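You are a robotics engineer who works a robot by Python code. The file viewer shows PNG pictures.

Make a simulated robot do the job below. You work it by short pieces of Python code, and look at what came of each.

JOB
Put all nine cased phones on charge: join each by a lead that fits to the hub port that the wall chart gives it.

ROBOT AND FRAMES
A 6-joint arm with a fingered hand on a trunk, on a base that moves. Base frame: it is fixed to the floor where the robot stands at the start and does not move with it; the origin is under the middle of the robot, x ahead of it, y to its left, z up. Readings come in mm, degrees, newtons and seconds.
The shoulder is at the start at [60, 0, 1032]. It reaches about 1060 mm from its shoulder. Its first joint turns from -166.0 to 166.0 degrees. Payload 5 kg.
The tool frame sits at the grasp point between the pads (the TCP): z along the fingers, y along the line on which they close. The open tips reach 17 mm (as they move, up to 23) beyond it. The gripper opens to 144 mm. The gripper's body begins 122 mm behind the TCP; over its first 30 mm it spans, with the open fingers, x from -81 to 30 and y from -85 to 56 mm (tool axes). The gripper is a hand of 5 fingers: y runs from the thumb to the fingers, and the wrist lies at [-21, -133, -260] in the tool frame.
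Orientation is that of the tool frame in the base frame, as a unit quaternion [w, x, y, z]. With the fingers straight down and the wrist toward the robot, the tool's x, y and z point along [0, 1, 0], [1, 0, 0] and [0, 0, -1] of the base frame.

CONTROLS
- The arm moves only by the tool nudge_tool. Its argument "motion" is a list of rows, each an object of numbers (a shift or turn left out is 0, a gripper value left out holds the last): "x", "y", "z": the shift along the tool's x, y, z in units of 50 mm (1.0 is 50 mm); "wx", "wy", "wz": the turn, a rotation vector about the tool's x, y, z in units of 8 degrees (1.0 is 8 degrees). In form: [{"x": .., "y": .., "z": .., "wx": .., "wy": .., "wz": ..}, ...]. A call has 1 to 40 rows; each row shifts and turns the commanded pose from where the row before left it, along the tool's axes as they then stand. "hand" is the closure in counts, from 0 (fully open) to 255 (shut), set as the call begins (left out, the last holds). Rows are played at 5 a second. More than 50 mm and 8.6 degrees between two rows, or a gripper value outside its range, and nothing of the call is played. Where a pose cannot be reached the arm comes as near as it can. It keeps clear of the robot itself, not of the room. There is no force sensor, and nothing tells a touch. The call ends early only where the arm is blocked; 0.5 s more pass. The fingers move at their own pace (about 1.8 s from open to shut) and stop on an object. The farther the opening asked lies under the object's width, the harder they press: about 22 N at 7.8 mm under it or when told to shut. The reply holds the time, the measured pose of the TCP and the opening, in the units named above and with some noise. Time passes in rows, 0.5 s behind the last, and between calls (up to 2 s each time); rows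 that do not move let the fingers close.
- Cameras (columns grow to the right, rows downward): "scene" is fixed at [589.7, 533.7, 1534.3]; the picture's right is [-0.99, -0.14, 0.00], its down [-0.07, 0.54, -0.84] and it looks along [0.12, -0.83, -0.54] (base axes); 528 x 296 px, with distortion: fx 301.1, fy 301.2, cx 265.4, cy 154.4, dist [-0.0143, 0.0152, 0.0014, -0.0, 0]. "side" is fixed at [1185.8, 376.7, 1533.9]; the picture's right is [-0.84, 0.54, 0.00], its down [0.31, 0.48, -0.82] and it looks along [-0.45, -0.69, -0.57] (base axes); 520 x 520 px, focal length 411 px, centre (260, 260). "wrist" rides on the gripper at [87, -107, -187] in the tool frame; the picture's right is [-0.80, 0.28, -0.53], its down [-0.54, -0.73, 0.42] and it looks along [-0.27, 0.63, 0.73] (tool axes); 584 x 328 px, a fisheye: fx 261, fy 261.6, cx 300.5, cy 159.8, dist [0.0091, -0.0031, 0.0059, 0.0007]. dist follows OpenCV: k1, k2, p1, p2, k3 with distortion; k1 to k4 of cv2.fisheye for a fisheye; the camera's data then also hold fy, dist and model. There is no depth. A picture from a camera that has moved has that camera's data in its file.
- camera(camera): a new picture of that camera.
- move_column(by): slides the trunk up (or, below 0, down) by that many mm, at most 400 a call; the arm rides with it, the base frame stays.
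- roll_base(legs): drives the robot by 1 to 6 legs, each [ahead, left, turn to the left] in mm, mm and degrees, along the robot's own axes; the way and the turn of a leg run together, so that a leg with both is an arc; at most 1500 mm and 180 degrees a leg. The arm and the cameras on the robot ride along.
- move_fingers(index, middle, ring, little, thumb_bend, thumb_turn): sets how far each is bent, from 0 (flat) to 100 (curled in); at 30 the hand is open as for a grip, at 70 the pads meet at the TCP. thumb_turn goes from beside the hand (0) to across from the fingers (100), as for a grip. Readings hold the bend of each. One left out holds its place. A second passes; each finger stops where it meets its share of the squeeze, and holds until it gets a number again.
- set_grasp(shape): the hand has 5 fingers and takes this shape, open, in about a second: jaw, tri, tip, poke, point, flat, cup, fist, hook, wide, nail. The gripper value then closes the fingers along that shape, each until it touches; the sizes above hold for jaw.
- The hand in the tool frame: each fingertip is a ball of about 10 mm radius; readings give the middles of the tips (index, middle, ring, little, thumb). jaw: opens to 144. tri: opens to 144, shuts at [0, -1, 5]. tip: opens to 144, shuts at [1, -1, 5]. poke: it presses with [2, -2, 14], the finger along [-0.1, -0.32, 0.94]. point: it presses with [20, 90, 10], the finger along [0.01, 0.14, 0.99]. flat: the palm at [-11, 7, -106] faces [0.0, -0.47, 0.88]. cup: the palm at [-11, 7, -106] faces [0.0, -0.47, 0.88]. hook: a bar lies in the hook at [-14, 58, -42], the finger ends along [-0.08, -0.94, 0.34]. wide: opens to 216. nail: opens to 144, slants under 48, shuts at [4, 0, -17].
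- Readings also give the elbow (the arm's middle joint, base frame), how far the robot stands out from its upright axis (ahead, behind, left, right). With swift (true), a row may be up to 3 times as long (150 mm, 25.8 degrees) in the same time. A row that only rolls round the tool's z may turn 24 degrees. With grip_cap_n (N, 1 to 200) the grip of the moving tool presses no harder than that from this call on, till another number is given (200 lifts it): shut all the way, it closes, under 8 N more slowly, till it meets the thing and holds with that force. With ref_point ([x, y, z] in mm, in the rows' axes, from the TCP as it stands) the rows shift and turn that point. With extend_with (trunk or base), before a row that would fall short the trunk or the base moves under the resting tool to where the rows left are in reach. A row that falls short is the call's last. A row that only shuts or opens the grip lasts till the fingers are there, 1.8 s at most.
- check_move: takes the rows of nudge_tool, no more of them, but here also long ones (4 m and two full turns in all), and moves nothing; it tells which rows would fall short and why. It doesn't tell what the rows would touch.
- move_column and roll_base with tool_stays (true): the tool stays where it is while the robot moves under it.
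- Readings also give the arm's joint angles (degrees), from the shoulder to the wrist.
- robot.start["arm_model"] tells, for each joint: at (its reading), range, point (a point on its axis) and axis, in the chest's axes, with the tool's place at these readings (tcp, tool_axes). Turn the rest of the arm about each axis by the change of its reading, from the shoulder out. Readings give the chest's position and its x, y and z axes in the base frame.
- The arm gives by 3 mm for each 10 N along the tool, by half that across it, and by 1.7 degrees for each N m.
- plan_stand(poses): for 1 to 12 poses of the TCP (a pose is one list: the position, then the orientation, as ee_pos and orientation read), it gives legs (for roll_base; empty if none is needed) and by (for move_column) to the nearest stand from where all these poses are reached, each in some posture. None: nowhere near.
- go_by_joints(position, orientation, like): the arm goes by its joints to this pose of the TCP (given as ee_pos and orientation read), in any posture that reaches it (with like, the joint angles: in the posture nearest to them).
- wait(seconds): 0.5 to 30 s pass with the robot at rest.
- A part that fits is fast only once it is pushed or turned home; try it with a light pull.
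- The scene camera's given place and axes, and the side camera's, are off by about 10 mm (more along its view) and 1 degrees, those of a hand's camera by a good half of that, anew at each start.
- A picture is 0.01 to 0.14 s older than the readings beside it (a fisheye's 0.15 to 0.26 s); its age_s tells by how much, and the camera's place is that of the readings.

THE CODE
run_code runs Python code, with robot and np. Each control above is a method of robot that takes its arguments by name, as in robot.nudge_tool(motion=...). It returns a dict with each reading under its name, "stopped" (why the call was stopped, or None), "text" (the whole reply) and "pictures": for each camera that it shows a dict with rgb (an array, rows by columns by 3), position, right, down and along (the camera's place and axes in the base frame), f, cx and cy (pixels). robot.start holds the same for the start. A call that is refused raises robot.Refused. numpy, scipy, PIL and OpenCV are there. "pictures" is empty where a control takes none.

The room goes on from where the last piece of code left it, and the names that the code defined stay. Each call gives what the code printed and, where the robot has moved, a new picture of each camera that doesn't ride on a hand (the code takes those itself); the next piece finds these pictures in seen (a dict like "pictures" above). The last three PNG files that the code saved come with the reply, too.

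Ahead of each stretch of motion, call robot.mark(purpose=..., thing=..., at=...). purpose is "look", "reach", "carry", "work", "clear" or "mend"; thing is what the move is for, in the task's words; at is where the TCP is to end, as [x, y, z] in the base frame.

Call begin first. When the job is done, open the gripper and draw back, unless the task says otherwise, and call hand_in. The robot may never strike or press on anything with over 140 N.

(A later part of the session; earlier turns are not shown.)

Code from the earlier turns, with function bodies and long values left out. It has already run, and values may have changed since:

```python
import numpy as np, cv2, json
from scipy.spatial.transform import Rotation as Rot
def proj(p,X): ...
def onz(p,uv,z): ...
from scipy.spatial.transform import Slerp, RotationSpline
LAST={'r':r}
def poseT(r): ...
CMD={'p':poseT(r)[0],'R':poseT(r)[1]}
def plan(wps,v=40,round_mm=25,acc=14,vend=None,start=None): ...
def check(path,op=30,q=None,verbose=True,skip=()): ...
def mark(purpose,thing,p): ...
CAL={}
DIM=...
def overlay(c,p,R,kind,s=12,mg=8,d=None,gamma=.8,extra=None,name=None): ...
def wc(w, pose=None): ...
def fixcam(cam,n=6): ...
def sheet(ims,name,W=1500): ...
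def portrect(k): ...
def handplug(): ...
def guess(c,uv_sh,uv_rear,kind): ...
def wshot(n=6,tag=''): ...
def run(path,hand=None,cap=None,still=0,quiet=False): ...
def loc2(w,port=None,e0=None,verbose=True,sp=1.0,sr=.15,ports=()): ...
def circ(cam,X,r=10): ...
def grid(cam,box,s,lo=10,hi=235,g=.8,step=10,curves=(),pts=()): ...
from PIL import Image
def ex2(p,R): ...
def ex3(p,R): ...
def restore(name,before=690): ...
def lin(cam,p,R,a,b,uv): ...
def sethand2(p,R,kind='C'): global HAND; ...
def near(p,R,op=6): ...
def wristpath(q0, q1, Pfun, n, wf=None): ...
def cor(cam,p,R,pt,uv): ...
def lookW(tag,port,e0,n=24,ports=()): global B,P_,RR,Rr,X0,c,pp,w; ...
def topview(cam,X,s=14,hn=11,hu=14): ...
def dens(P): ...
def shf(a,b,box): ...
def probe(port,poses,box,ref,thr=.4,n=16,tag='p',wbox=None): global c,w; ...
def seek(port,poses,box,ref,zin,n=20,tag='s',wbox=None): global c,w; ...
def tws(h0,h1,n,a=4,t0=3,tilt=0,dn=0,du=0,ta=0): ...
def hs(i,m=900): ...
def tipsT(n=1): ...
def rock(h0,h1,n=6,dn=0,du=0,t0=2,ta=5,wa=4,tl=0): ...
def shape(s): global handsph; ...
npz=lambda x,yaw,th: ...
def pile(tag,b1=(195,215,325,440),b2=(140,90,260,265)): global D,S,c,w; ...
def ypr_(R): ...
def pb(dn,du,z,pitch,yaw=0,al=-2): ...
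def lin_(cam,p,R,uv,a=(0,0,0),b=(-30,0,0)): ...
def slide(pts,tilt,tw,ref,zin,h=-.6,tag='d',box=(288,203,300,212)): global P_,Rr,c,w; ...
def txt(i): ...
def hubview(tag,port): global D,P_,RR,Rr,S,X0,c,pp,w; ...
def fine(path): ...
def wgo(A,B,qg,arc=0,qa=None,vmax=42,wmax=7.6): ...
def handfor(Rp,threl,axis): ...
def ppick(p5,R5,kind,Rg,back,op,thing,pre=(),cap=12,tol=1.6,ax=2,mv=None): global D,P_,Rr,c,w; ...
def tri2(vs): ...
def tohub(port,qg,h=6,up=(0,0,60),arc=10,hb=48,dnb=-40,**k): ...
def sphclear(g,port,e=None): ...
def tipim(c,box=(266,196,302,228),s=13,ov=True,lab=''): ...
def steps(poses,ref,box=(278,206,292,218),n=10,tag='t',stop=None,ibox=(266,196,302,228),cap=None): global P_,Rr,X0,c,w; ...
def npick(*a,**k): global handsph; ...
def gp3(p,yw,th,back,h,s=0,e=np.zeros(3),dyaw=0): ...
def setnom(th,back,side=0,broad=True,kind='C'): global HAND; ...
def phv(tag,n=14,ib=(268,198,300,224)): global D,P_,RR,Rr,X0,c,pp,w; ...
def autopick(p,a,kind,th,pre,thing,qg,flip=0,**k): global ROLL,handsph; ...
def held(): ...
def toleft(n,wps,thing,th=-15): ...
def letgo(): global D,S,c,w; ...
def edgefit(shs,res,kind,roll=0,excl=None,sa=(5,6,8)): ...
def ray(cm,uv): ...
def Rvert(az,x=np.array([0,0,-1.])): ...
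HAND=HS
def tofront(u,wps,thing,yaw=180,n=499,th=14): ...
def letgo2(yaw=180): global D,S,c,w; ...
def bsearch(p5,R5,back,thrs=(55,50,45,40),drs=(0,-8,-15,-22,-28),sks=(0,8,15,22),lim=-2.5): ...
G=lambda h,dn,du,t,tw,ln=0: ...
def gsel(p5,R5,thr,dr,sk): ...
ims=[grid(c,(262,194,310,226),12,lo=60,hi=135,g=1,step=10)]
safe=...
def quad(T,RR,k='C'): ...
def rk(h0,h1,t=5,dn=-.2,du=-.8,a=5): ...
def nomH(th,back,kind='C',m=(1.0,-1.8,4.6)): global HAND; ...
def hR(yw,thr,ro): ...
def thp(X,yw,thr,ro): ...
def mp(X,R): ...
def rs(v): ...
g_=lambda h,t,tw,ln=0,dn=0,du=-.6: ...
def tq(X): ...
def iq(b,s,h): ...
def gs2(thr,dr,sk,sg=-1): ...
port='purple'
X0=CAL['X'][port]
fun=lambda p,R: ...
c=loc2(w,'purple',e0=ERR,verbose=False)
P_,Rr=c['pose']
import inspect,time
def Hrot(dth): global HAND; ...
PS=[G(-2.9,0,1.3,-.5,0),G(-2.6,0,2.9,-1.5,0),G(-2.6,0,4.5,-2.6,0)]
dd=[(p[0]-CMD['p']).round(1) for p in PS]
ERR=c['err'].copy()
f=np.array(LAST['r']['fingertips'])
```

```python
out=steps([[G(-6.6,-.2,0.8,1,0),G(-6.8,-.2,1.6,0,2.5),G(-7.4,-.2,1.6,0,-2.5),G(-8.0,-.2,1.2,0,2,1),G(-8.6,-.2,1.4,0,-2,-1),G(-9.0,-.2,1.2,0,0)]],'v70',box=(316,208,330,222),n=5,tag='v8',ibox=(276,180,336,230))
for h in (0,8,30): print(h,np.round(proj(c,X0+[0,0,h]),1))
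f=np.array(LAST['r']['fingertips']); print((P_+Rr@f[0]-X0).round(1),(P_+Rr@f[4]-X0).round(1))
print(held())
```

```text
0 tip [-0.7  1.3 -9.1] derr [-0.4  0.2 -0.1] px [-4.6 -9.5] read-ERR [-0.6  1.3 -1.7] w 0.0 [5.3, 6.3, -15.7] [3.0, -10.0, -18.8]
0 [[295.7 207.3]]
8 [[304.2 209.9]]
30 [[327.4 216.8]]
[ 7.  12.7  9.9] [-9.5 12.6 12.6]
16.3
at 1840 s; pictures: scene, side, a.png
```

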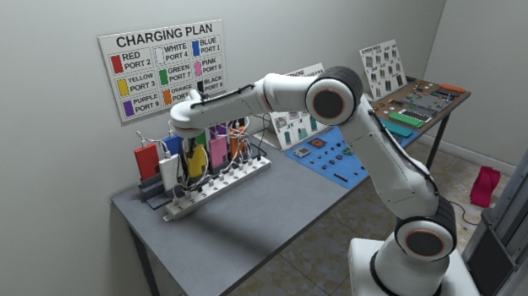

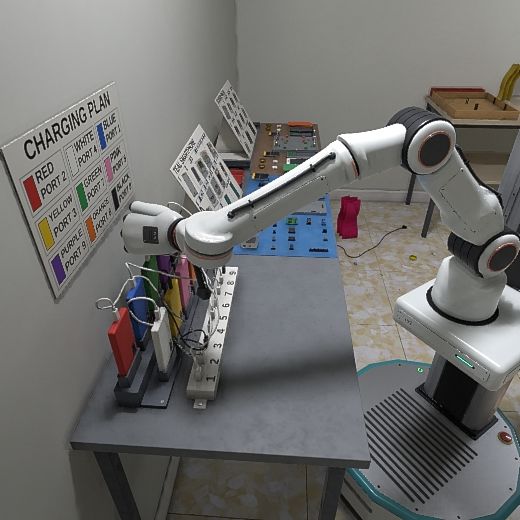

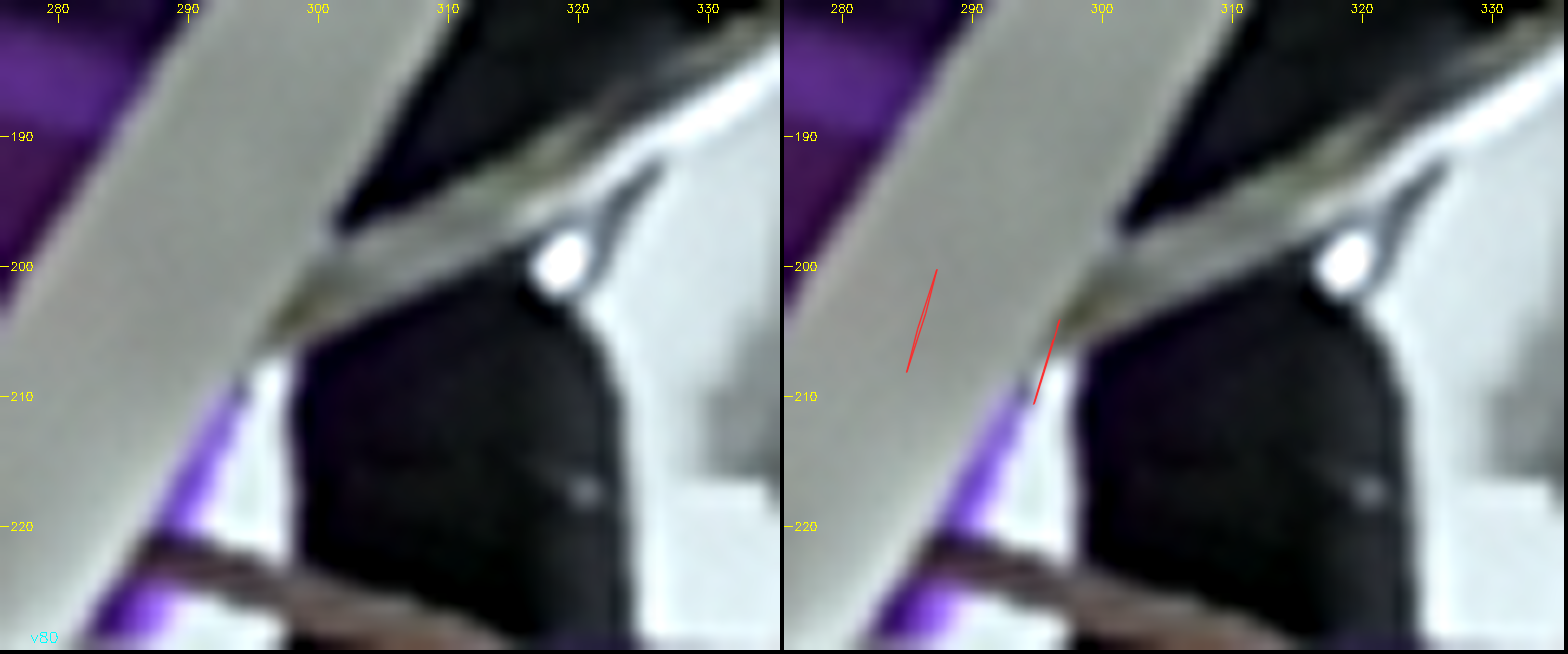

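```python
Image.fromarray(np.clip(c['avg'],0,255).astype(np.uint8)).resize((1752,984),Image.BICUBIC).save('a.png')
s_=np.mean([robot.camera(camera='side')['pictures']['side']['rgb'] for _ in range(4)],0)
s2=np.mean([robot.camera(camera='scene')['pictures']['scene']['rgb'] for _ in range(4)],0)
A=Image.fromarray(s_[220:420,80:270].astype(np.uint8)).resize((950,1000),Image.BICUBIC); B=Image.fromarray(s2[90:230,130:290].astype(np.uint8)).resize((960,840),Image.BICUBIC)
S=Image.new('RGB',(1910,1000)); S.paste(A,(0,0)); S.paste(B,(950,0)); S.save('b.png')
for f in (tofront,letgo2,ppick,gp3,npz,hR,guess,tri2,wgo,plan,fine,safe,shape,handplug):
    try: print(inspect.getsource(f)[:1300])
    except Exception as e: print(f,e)
```

```text
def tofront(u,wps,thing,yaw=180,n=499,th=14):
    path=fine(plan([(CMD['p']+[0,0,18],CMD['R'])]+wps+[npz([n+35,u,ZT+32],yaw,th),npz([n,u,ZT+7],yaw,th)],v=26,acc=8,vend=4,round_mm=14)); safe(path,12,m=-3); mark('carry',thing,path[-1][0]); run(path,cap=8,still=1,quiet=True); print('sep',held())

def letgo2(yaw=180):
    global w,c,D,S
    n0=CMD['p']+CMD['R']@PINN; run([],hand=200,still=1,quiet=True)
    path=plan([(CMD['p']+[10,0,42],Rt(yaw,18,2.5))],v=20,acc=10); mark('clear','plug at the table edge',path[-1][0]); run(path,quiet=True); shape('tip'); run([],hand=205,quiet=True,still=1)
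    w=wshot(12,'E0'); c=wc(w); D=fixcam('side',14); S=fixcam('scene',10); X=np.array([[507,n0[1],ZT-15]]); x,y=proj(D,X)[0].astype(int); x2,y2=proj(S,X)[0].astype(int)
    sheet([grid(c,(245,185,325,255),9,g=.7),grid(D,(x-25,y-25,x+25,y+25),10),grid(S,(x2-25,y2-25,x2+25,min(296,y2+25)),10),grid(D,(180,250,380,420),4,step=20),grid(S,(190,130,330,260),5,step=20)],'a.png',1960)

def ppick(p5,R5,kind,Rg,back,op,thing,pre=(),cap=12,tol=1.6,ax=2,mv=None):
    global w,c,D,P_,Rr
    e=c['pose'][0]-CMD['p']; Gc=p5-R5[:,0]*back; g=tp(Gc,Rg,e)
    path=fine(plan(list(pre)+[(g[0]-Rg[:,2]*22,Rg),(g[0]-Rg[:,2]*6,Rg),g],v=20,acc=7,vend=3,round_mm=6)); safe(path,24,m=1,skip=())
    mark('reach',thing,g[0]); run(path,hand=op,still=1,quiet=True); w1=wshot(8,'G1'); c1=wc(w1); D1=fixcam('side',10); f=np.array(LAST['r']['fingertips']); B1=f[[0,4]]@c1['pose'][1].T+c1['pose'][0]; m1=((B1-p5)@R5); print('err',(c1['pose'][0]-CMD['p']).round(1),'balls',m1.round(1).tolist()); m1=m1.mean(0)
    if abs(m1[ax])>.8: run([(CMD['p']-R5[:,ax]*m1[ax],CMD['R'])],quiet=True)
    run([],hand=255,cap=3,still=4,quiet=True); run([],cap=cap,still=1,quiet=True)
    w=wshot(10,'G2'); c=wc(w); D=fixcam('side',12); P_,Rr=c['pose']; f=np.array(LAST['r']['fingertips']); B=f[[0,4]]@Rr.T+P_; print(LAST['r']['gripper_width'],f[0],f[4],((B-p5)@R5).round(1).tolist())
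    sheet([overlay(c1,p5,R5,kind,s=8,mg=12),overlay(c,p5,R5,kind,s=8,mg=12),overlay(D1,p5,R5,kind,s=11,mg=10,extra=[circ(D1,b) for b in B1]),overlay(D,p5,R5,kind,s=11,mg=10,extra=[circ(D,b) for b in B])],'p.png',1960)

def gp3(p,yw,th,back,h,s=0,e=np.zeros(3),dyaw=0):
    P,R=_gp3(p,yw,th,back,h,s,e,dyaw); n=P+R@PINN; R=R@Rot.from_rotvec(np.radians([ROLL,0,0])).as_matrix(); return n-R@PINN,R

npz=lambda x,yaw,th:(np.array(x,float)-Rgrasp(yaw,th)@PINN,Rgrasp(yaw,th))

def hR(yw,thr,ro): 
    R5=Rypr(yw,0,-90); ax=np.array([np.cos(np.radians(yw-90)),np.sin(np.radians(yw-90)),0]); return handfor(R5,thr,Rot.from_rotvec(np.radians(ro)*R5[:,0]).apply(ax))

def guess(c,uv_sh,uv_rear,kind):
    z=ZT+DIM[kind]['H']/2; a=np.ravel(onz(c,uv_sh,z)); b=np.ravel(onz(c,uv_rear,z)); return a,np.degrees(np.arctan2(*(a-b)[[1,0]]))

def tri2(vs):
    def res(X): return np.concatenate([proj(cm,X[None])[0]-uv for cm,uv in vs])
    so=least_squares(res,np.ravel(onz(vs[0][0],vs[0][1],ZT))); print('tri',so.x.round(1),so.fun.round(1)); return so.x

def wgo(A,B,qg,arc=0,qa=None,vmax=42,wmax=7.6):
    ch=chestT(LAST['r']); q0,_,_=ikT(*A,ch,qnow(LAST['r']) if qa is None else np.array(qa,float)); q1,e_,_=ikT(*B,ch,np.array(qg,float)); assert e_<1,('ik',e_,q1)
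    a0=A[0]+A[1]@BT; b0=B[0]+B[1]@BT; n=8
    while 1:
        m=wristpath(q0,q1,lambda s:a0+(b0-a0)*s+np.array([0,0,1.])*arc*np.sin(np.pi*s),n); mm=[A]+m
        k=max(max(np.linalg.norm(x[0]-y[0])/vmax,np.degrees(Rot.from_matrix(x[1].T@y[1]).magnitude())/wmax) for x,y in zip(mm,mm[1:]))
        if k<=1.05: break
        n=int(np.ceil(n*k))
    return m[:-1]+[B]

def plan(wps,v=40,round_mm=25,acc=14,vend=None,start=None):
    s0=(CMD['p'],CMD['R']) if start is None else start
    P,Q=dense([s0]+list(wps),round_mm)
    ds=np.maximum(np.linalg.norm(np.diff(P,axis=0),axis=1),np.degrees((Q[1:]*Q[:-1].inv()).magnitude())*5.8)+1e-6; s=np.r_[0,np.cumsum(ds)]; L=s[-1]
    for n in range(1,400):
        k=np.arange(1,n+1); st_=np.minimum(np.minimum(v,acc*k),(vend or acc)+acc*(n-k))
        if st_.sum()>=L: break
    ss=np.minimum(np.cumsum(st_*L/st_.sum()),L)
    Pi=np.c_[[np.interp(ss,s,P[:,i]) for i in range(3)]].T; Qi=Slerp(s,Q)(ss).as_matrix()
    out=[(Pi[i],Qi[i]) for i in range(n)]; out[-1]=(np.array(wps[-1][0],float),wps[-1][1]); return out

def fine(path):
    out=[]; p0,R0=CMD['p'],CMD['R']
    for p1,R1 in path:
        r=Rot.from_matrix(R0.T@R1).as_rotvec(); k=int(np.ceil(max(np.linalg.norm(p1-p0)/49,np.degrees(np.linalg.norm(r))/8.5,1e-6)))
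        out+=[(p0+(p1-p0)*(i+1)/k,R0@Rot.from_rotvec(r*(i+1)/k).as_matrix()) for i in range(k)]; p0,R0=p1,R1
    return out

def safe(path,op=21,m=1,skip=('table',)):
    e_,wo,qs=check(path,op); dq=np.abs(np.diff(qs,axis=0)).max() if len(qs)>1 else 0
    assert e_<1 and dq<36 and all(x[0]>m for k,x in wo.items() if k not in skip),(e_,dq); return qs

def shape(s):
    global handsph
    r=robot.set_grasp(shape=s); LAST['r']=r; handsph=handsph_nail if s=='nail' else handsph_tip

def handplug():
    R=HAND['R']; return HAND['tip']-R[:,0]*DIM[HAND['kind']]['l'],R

at 1840 s; pictures: a.png, b.png
```

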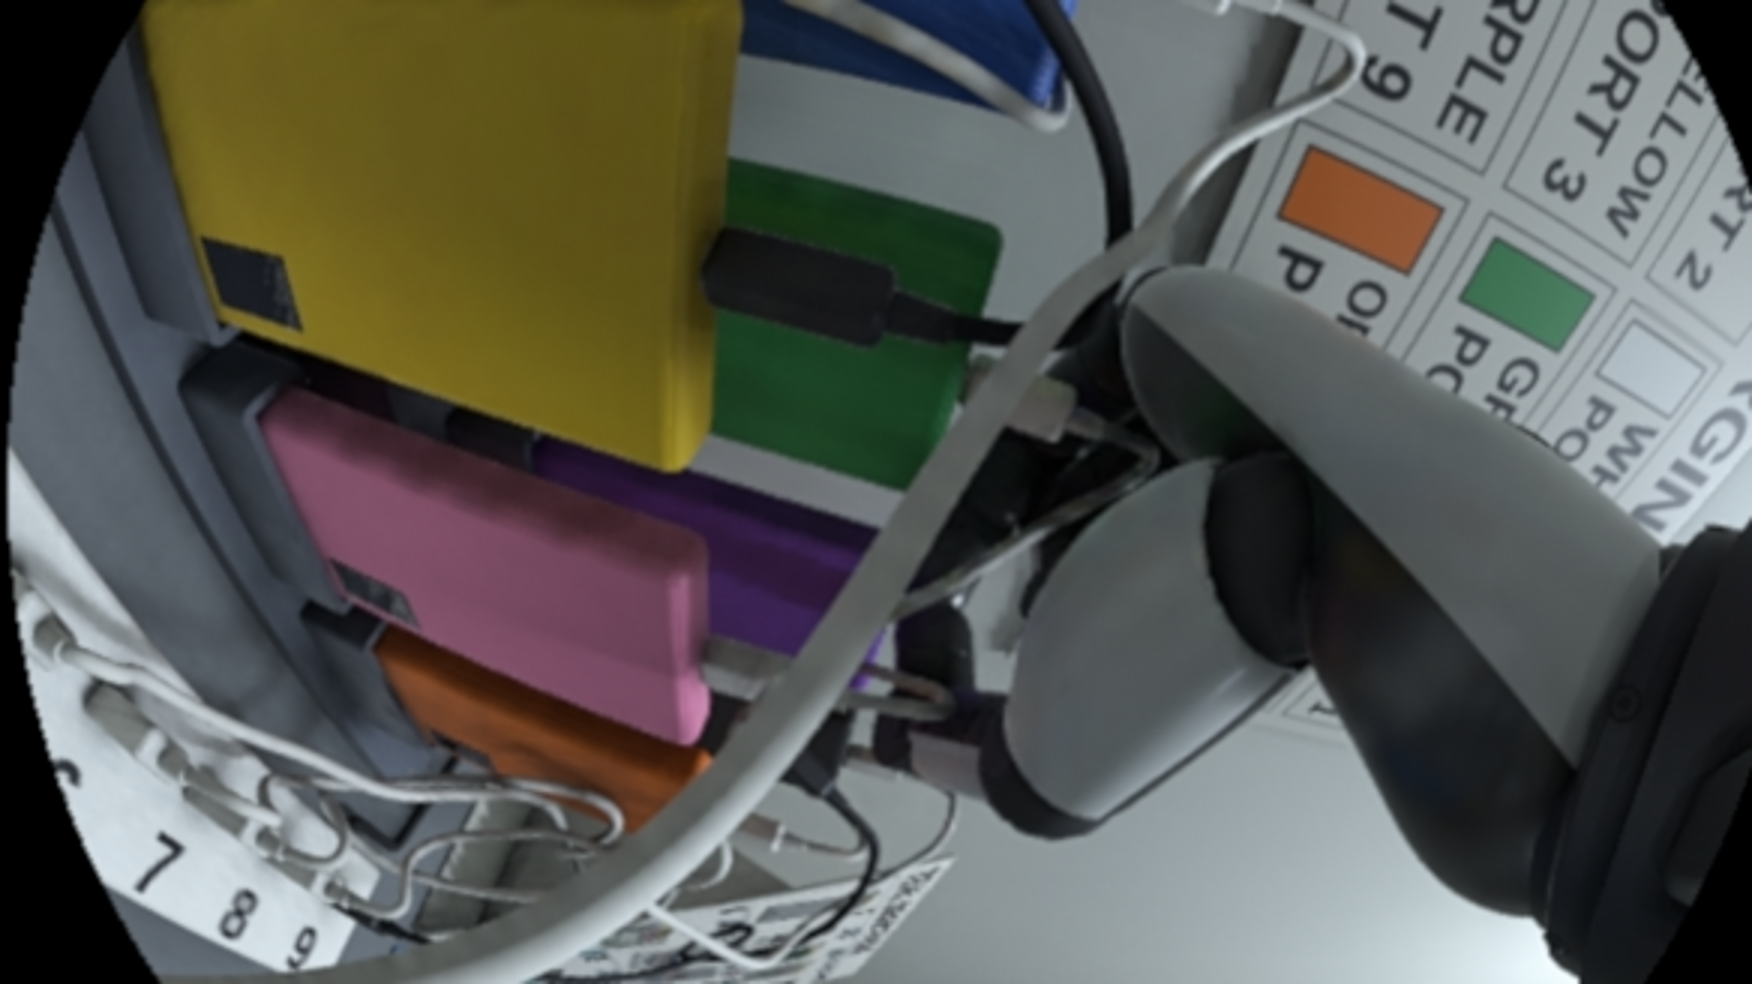

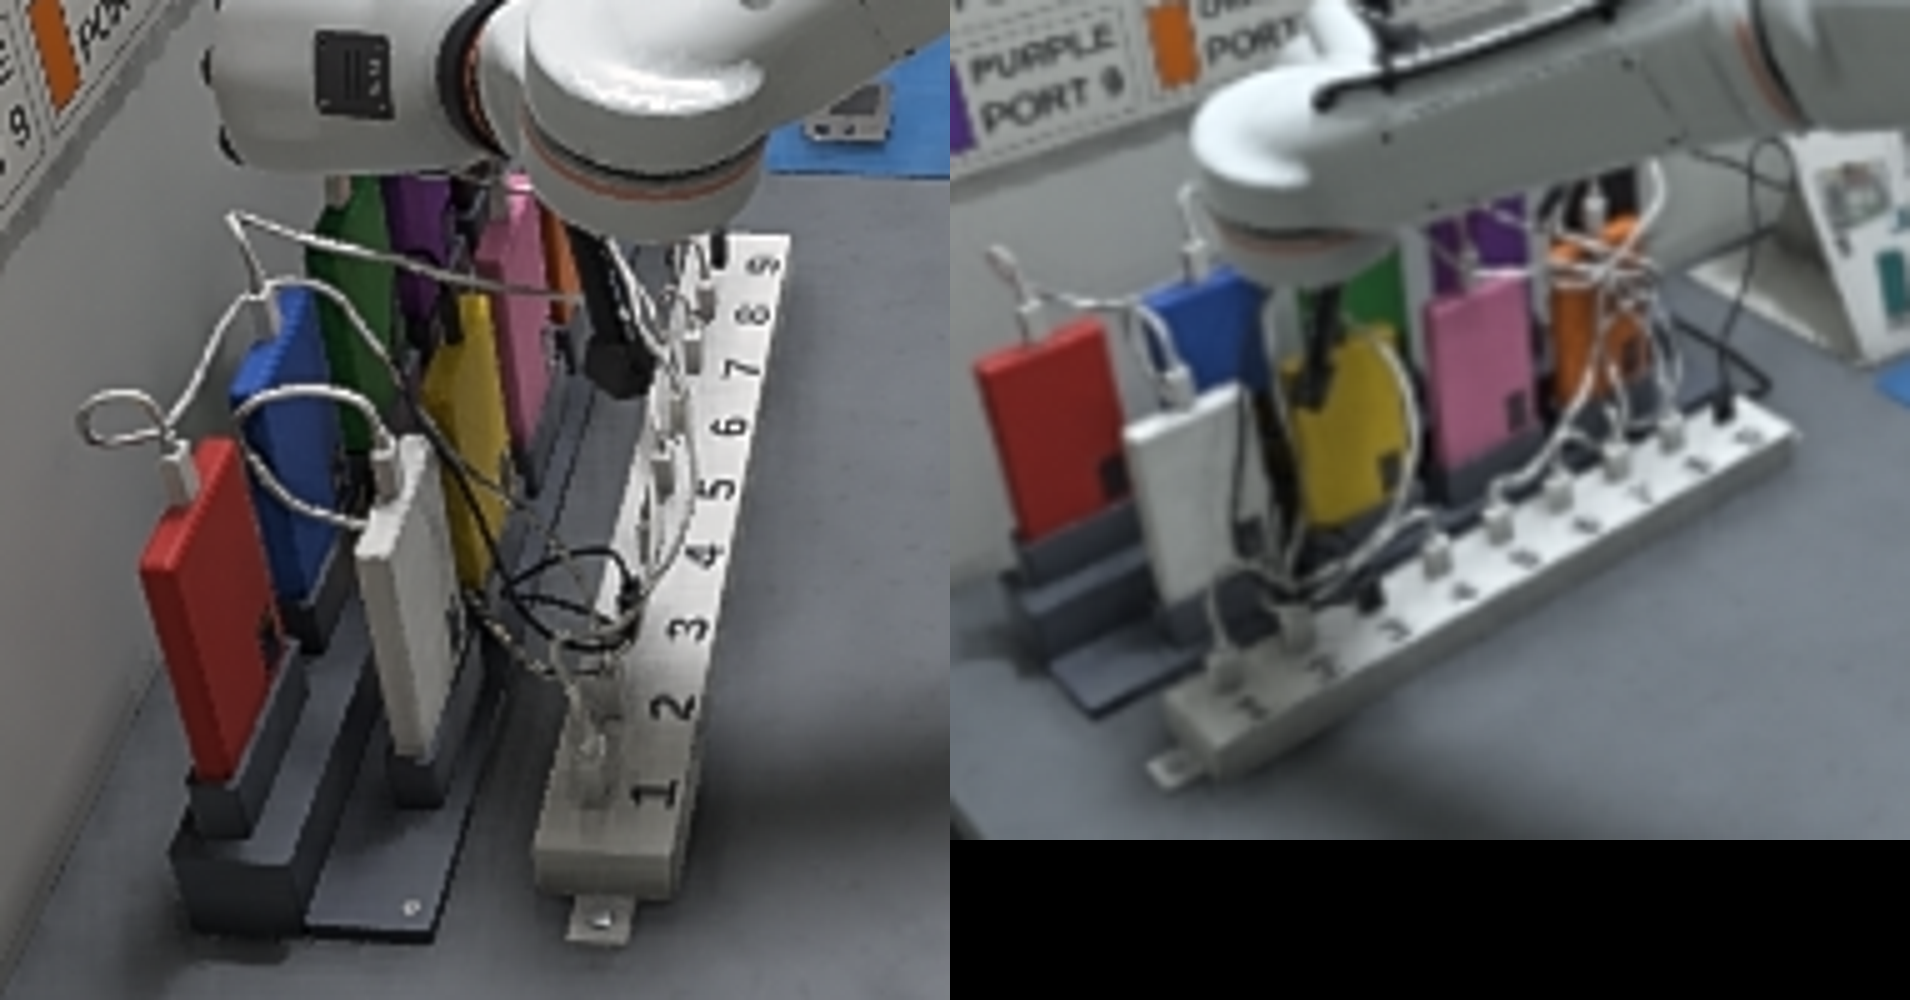

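```python
w=wshot(8,'x0'); c=loc2(w,port,e0=ERR,verbose=False); D=fixcam('side',8); S=fixcam('scene',6)
for k in ('pink','purple','orange','black'): print(k,CAL['X'][k].round(0),proj(c,CAL['X'][k]).round(0),proj(D,CAL['X'][k]).round(0),proj(S,CAL['X'][k]).round(0))
print(c['position'].round(0))
for d in (130,160,190,220,250,280):
    r_=np.ravel(onz(c,(272,258),900))-c['position']; r_/=np.linalg.norm(r_); X=c['position']+r_*d*np.sign(r_@c['along']); print(d,X.round(0),proj(D,X).round(0),proj(S,X).round(0))
sheet([grid(c,(225,205,325,325),8,g=.6),grid(D,(150,245,215,300),14,g=.6),grid(S,(195,105,275,150),11,g=.7)],'a.png',1960)
```

```text
pink [940. 248. 994.] [[234. 219.]] [[180. 262.]] [[216. 137.]]
purple [ 998.  201. 1030.] [[296. 207.]] [[159. 237.]] [[217. 119.]]
orange [940. 154. 994.] [[236. 270.]] [[189. 241.]] [[237. 129.]]
black [ 997.  107. 1030.] [[282. 251.]] [[169. 218.]] [[236. 111.]]
[ 860.  393. 1028.]
130 [ 912.  274. 1026.] [[189. 258.]] [[215. 135.]]
160 [ 924.  246. 1025.] [[186. 251.]] [[219. 131.]]
190 [ 936.  219. 1024.] [[183. 244.]] [[223. 128.]]
220 [ 948.  191. 1024.] [[181. 238.]] [[227. 124.]]
250 [ 960.  164. 1023.] [[179. 232.]] [[231. 121.]]
280 [ 972.  136. 1022.] [[176. 227.]] [[235. 118.]]
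at 1840 s; pictures: a.png
```

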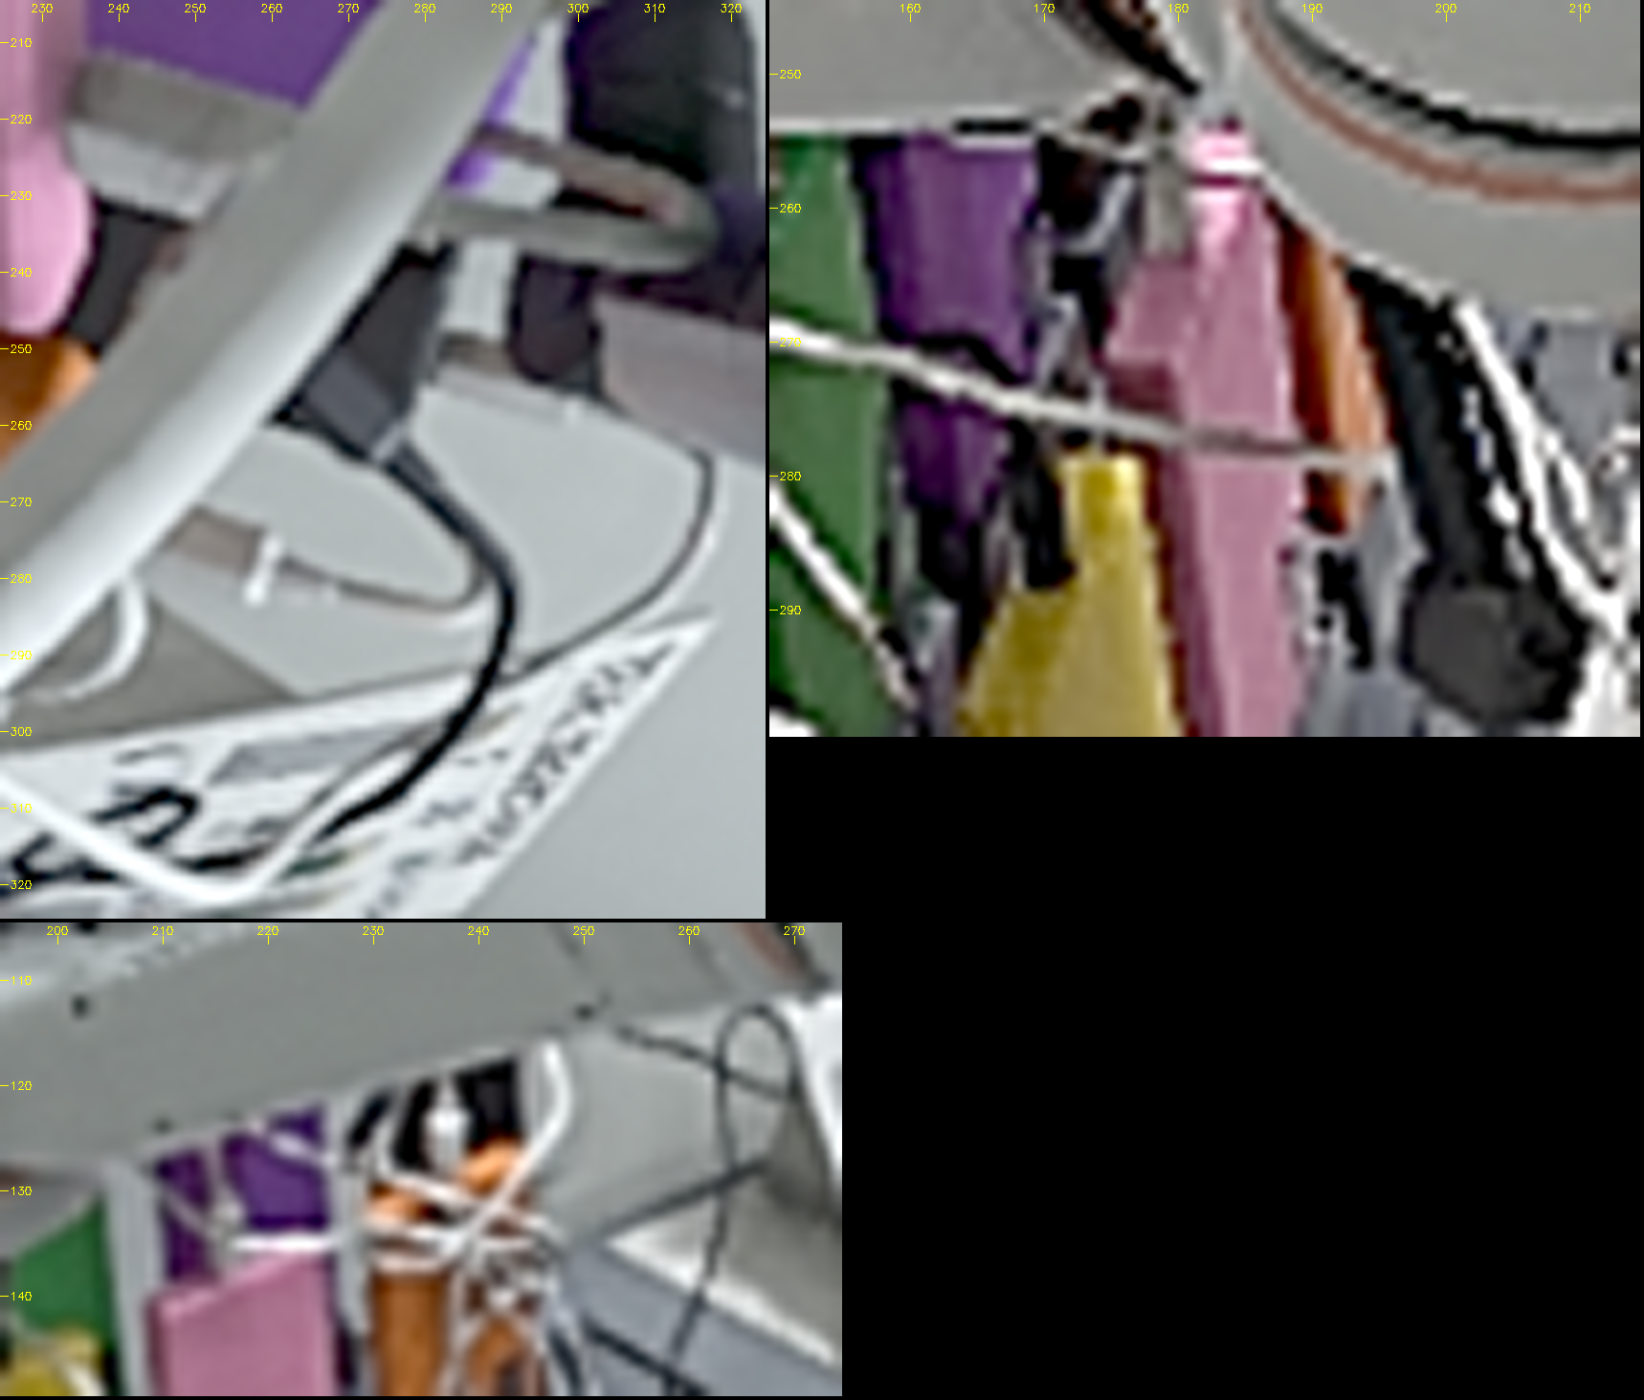

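```python
cA=c; SA=S
rear=tri2([(cA,np.array([275,262.5])),(SA,np.array([231.8,121]))]); sh=tri2([(cA,np.array([257,245.5])),(SA,np.array([228,126.]))]); print(np.linalg.norm(rear-sh),DIM['B'])
Rg=G(0,0,0,28,0)[1]; print(Rg.round(2),CMD['R'].round(2))
PM=np.array([3.8,-2,-16.6]); Gc=np.array([962,173,1016.])
pre=(Gc-Rg[:,2]*68-Rg@PM-ERR,Rg)
path=fine(plan([(CMD['p']+[0,4,28],G(0,0,0,8,0)[1]),pre],v=22,acc=8,vend=5,round_mm=12))
e_,wo,qs=check(path,24); print(e_,qs[-1].round(0)); assert e_<1
mark('mend','round plug hanging between the phones',pre[0]); run(path,hand=212,still=1,quiet=True)
w=wshot(8,'x1'); c=wc(w); 
try: c=loc2(w,port,e0=ERR,verbose=False); print('err',c['err'])
except Exception as e: print(e)
D=fixcam('side',6); S=fixcam('scene',6); x,y=proj(c,Gc)[0].astype(int); print(x,y,proj(c,rear),proj(c,sh))
sheet([grid(c,(x-50,y-50,x+50,y+50),9,g=.6),grid(S,(205,105,265,145),12,g=.7),grid(D,(155,215,205,265),12,g=.6)],'a.png',1960)
```

```text
tri [ 955.5  165.7 1026.9] [-0.2  0.1 -0.5 -0.6]
tri [ 960.3  179.3 1007.4] [-0.   0.  -0.1 -0.1]
24.307610110850273 {'L': 23.2, 'W': 8.2, 'H': 8.1, 'l': 9.5, 'w': 5.3, 'h': 5.3, 'rl': 8.0, 'rd': 4.5}
[[-0.01  0.99  0.13]
 [ 0.8   0.08 -0.6 ]
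 [-0.61  0.1  -0.79]] [[-0.01  0.99  0.13]
 [ 0.42  0.12 -0.9 ]
 [-0.91  0.05 -0.42]]
rows 10 ikerr 0.0 qend [ 23.  20.  87. -71.  52.  18.] qmin [  17.   20.   77. -101.   52.   14.] qmax [ 23.  35.  87. -71.  68.  18.] dq [1. 2. 2. 5. 2. 1.]
  clear {'wall': (17.6, 6, 0), 'front': (34.8, 14, 0), 'back': (9.5, 0, 0)}
0.04459065953946781 [ 23.  20.  87. -71.  52.  18.]
err [ 2.86  0.96 -0.9 ]
274 224 [[284.31 233.32]] [[264.66 221.62]]
at 1843 s; pictures: scene, side, a.png
```

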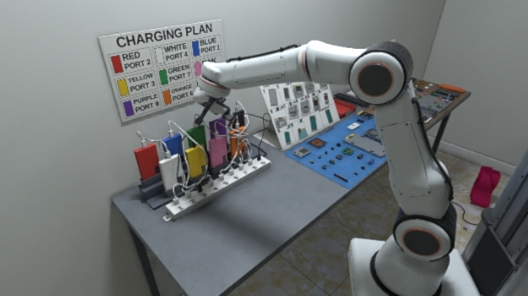

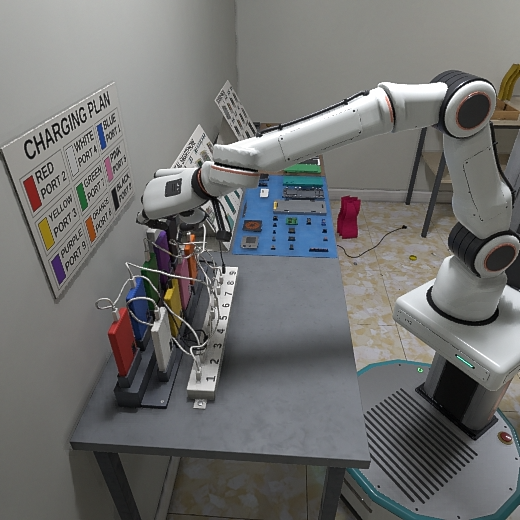

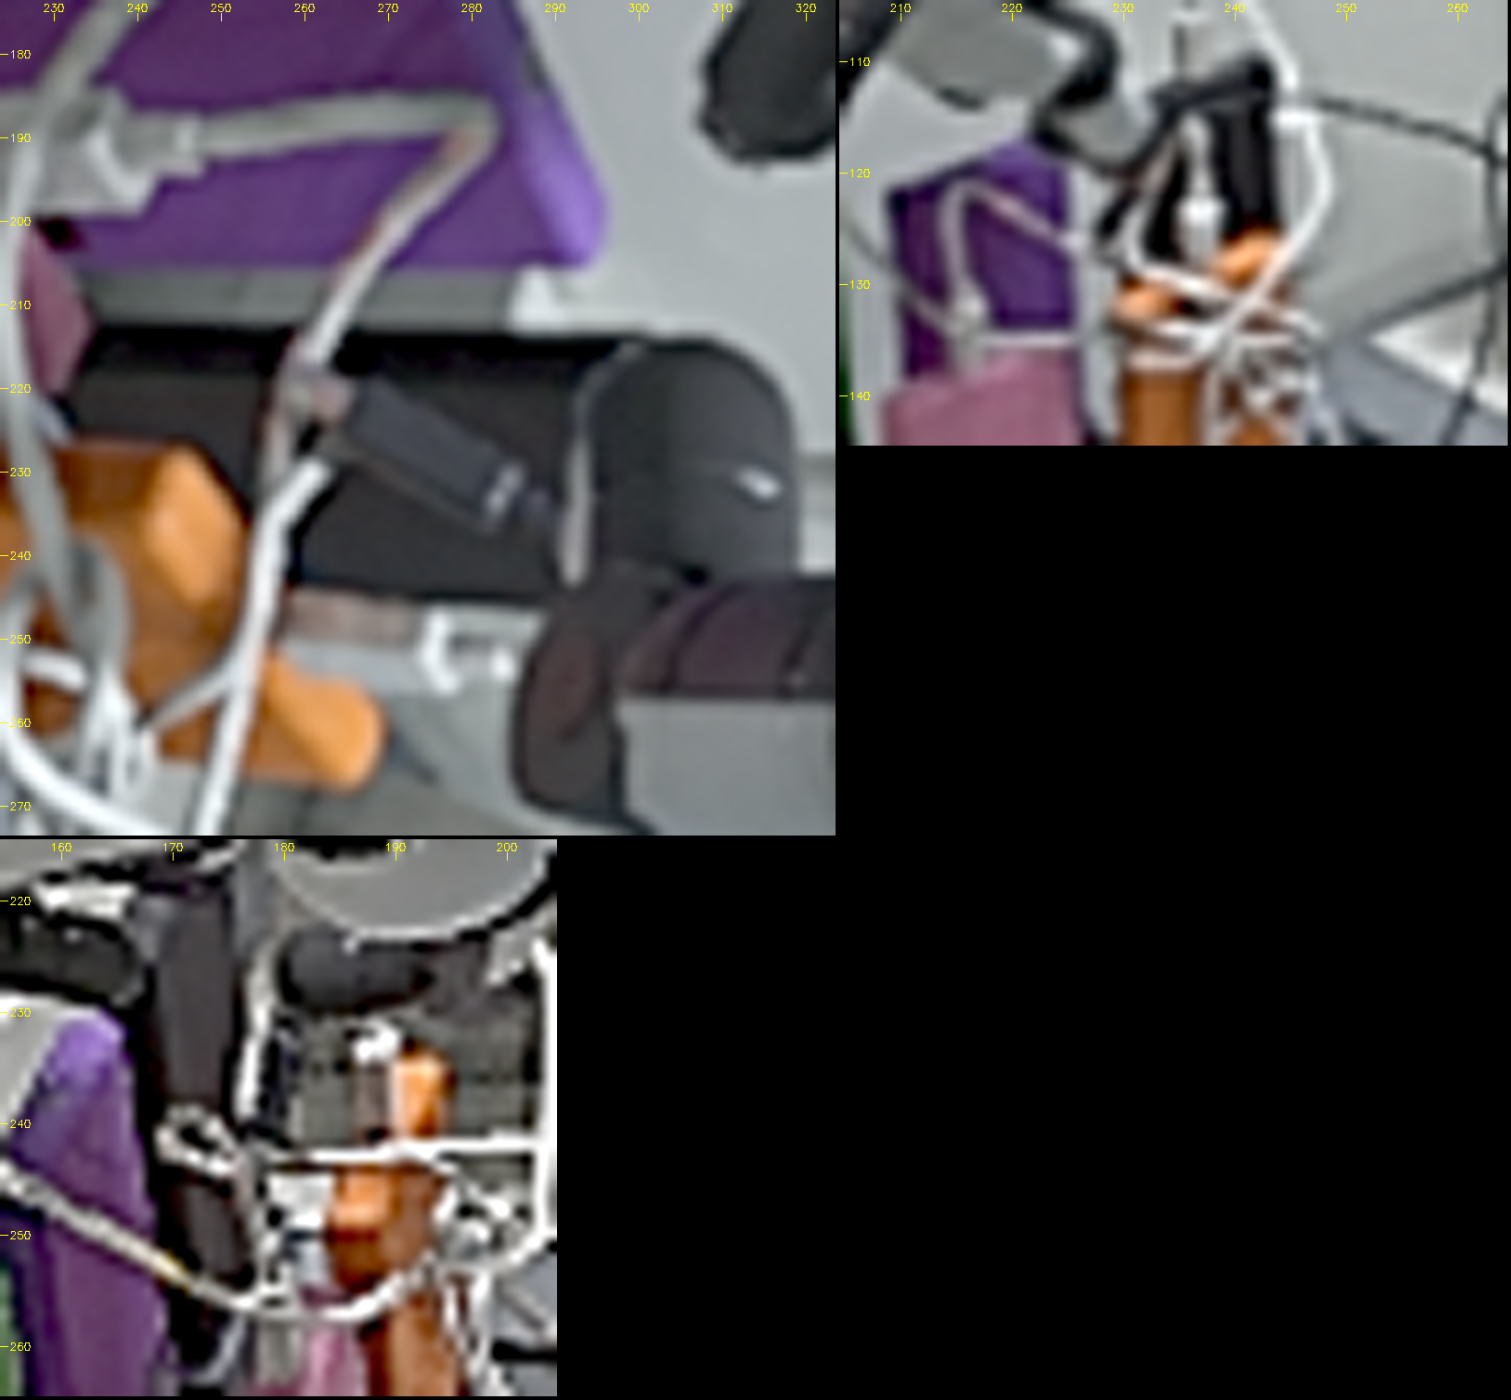

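```python
rear=tri2([(cA,np.array([275,262.5])),(c,np.array([283.5,232.7])),(S,np.array([231.8,121])),(D,np.array([180,232.3]))]); sh=tri2([(cA,np.array([257,245.5])),(c,np.array([264.7,222.3])),(S,np.array([228,126.]))])
a_=sh-rear; print(np.linalg.norm(a_)); a_/=np.linalg.norm(a_); mid=(rear+sh)/2; sh=mid+a_*11.6
nomH(28,14,'B',m=(3.8,-2,-16.6)); yw=np.array([1,.08,0.]); yw-=a_*(yw@a_); yw/=np.linalg.norm(yw); Rp=np.c_[a_,np.cross(a_,yw),-yw]
Rg=Rp@HAND['R'].T; print(Rg.round(2)); Gc=sh-a_*14; e=c['err'].copy()
gp=lambda d,e:(Gc-Rg[:,2]*d-Rg@PM-e,Rg)
path=fine(plan([gp(36,e),gp(15,e)],v=18,acc=7,vend=3,round_mm=10)); e_,wo,qs=check(path+[gp(0,e)],20); assert e_<1
mark('mend','round plug hanging between the phones',gp(0,e)[0]); run(path,hand=220,still=1,quiet=True)
w=wshot(6,'x2'); c2=loc2(w,port,e0=e,verbose=False); print('err',c2['err']); f=np.array(LAST['r']['fingertips']); B2=f[[0,4]]@c2['pose'][1].T+c2['pose'][0]; print(((B2-Gc)@Rp).round(1))
D=fixcam('side',5); S=fixcam('scene',5)
sheet([overlay(c2,sh,Rp,'B',s=10,mg=16),overlay(D,sh,Rp,'B',s=12,mg=12,extra=[circ(D,b) for b in B2]),overlay(S,sh,Rp,'B',s=14,mg=10,extra=[circ(S,b) for b in B2])],'a.png',1960)
```

```text
tri [ 954.8  167.7 1026.9] [-0.2 -0.  -0.   0.1 -0.8 -0.3  0.2 -0.3]
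tri [ 960.4  178.6 1007.2] [-0.2  0.2  0.1 -0.3  0.  -0.2]
23.162200528982723
[[ 0.23  0.94  0.25]
 [ 0.83 -0.05 -0.56]
 [-0.51  0.34 -0.79]]
rows 10 ikerr 0.0 qend [ 26.  19. 101. -98.  45.  61.] qmin [ 23.  17.  88. -98.  45.  20.] qmax [ 26.  20. 101. -72.  51.  61.] dq [1. 1. 2. 4. 1. 7.]
  clear {'wall': (62.1, 6, 0), 'front': (7.2, 12, 9), 'back': (-1.1, 1, 9)}
err [ 2.65  0.74 -0.24]
[[ -9.2 -14.3 -20.9]
 [ -7.  -13.2  20.3]]
at 1845 s; pictures: scene, side, a.png
```

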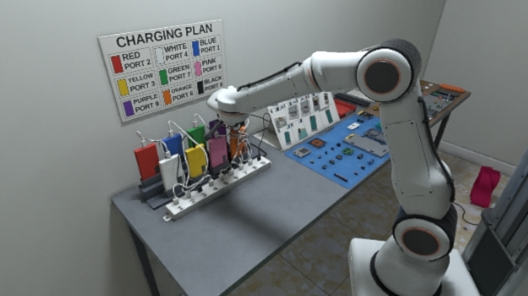

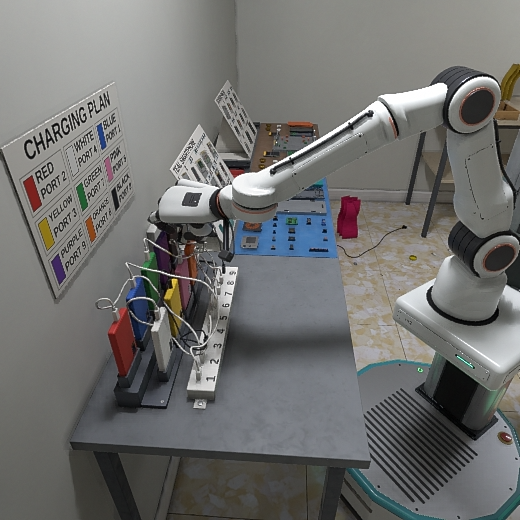

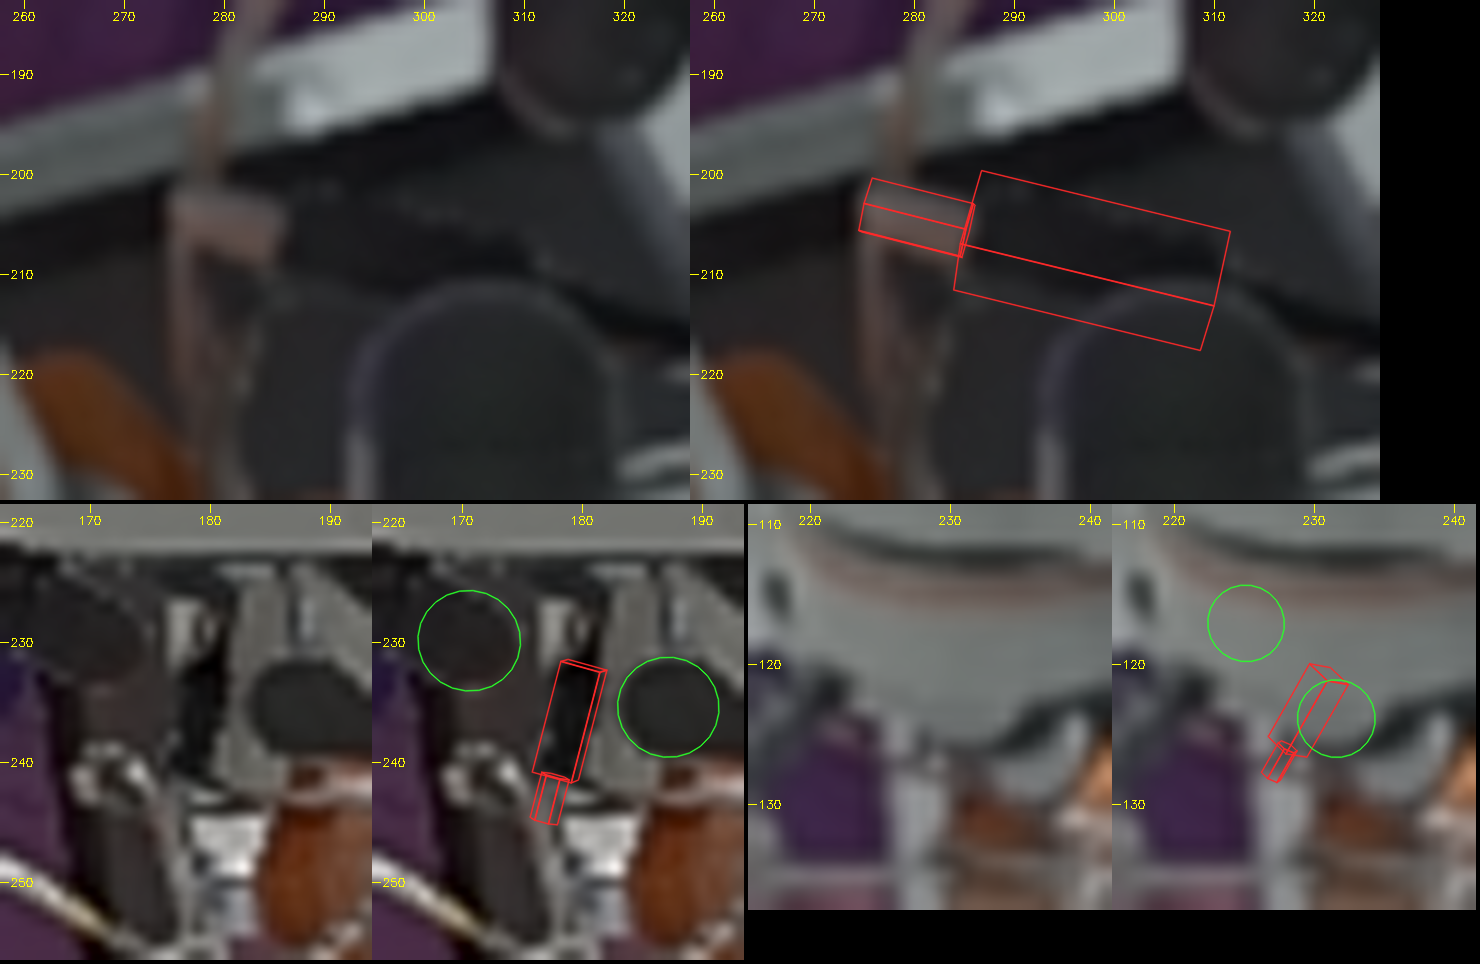

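```python
e=c2['err'].copy(); best=None; Gc0=Gc+Rp[:,1]*0.5
for ro in (-10,-5,0,5,10):
    Rq=Rot.from_rotvec(np.radians(ro)*a_).as_matrix()@Rg
    g=lambda d:(Gc0-Rq[:,2]*d-Rq@PM-e,Rq)
    pth=fine(plan([g(7),g(0)],v=10,acc=5,vend=3,round_mm=3)); e_,wo,qs=check(pth,17,verbose=False); m_=min(x[0] for k,x in wo.items() if k!='table')-abs(ro)*.08; print(ro,round(e_,1),{k:x[0] for k,x in wo.items()})
    if e_<1 and (best is None or m_>best[0]): best=(m_,pth,ro)
run(best[1],hand=226,still=1,quiet=True)
run([],hand=255,cap=3,still=4,quiet=True); run([],cap=13,still=1,quiet=True)
h_=held(); print('held',h_,LAST['r']['fingertips'][0],LAST['r']['fingertips'][4])
w=wshot(5,'x3'); c3=wc(w); ims=[grid(c3,(265,180,335,235),10,g=.6)]
if 25.5<h_<33:
    ERR=np.array([2.6,0,-.4]); f=np.array(LAST['r']['fingertips']); nomH(28,14,'B',m=(3.8,-2,-16.6))
    gE=G(9,0,0,0,0); Rm=Slerp([0,1],Rot.from_matrix([CMD['R'],gE[1]]))([.45]).as_matrix()[0]
    pin0=CMD['p']+CMD['R']@PM
    path=fine(plan([(CMD['p']-a_*14+[0,0,6],CMD['R']),(pin0+[0,0,52]-Rm@PM,Rm),G(24,0,0,0,0),gE],v=18,acc=6,vend=3,round_mm=10)); e_,wo,qs=check(path,8); assert e_<1
    mark('carry','round plug to the purple phone',gE[0]); run(path,still=1,quiet=True); print('held',held())
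    w=wshot(8,'y0'); c=loc2(w,port,e0=ERR,verbose=False); P_,Rr=c['pose']; print('err',c['err'],'tip',(P_+Rr@HAND['tip']-X0).round(1))
    p5,R5=handplug(); D=fixcam('side',5)
    ims+=[overlay(c,P_+Rr@p5,Rr@R5,'B',s=14,mg=12,extra=[portrect(port)])]
sheet(ims,'a.png',1960); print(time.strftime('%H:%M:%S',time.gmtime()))
```

```text
-10 0.0 {'table': 148.6, 'wall': 70.4, 'hub': 121.3, 'front': 3.7, 'back': 1.8, 'rack': 101.3, 'sign': 144.0, 'sock': 106.0, 'plate': 139.8}
-5 0.0 {'table': 150.4, 'wall': 69.0, 'hub': 123.1, 'front': 4.9, 'back': 0.3, 'rack': 103.1, 'sign': 142.0, 'sock': 104.3, 'plate': 141.6}
0 0.0 {'table': 152.3, 'wall': 66.0, 'hub': 125.0, 'front': 6.1, 'back': -1.1, 'rack': 105.0, 'sign': 139.8, 'sock': 102.7, 'plate': 143.5}
5 0.0 {'table': 154.3, 'wall': 63.4, 'hub': 127.1, 'front': 7.2, 'back': -2.3, 'rack': 106.9, 'sign': 137.6, 'sock': 101.0, 'plate': 145.5}
10 0.0 {'table': 156.3, 'wall': 61.3, 'hub': 129.2, 'front': 8.3, 'back': -3.3, 'rack': 108.8, 'sign': 135.4, 'sock': 98.0, 'plate': 147.5}
Traceback (most recent call last):
  File "code953", line 7, in <module>
    run(best[1],hand=226,still=1,quiet=True)
    ~~~^^^^^^^^^^^^^^^^^^^^^^^^^^^^^^^^^^^^^
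  File "code200", line 7, in run
    r=_run(path,hand,cap,still,quiet)
  File "code18", line 53, in run
    p,R=poseT(r)
        ~~~~~^^^
  File "code10", line 5, in poseT
    def poseT(r): return TT@np.array(r['ee_pos']), TT@Rq(r['orientation'])
                                                      ~~^^^^^^^^^^^^^^^^^^
TypeError: 'numpy.ndarray' object is not callable
at 1848 s; pictures: scene, side
```

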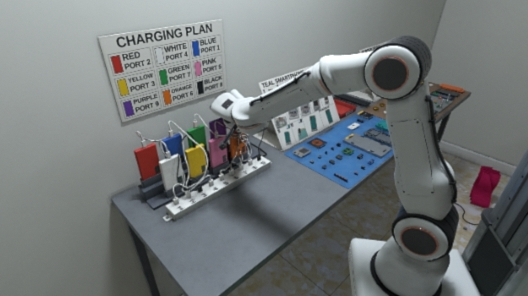

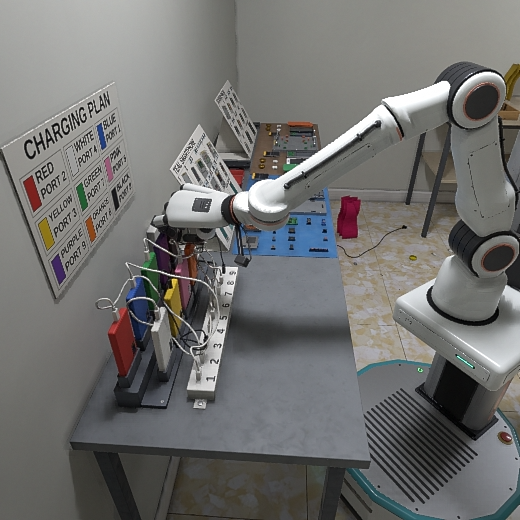

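```python
def Rq(q): return Rot.from_quat([q[1],q[2],q[3],q[0]]).as_matrix()
print('cmd-target',(CMD['p']-best[1][-1][0]).round(1)); CMD['p']=np.array(best[1][-1][0]); CMD['R']=np.array(best[1][-1][1])
run([],hand=255,cap=3,still=4,quiet=True); run([],cap=13,still=1,quiet=True)
h_=held(); print('held',h_,LAST['r']['fingertips'][0],LAST['r']['fingertips'][4],(poseT(LAST['r'])[0]-CMD['p']).round(1))
w=wshot(5,'x3'); c3=wc(w); ims=[grid(c3,(265,180,335,235),10,g=.6)]
if 25.5<h_<33:
    ERR=np.array([2.6,0,-.4]); nomH(28,14,'B',m=(3.8,-2,-16.6))
    gE=G(9,0,0,0,0); Rmid_=Slerp([0,1],Rot.from_matrix([CMD['R'],gE[1]]))([.45]).as_matrix()[0]
    pin0=CMD['p']+CMD['R']@PM
    path=fine(plan([(CMD['p']-a_*14+[0,0,6],CMD['R']),(pin0+[0,0,52]-Rmid_@PM,Rmid_),G(24,0,0,0,0),gE],v=18,acc=6,vend=3,round_mm=10)); e_,wo,qs=check(path,8); assert e_<1
    mark('carry','round plug to the purple phone',gE[0]); run(path,still=1,quiet=True); print('held',held())
    w=wshot(8,'y0'); c=loc2(w,port,e0=ERR,verbose=False); P_,Rr=c['pose']; print('err',c['err'],'tip',(P_+Rr@HAND['tip']-X0).round(1))
    p5,R5=handplug()
    ims+=[overlay(c,P_+Rr@p5,Rr@R5,'B',s=14,mg=12,extra=[portrect(port)])]
sheet(ims,'a.png',1960)
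```

```text
cmd-target [0. 0. 0.]
held 25.6 [3.9, 12.0, -15.7] [2.9, -13.6, -18.2] [ 1.5 -0.8 -0.5]
rows 15 ikerr 0.0 qend [  18.   35.   75. -100.   72.   16.] qmin [  18.   14.   75. -117.   37.   15.] qmax [ 28.  35. 109. -98.  72.  79.] dq [1. 3. 4. 5. 4. 8.]
  clear {'wall': (15.4, 6, 13), 'front': (9.7, 12, 0), 'back': (8.0, 1, 0)}
held 25.0
err [ 2.51  0.52 -0.73] tip [-0.3  0.4  8.6]
at 1853 s; pictures: scene, side, a.png
```

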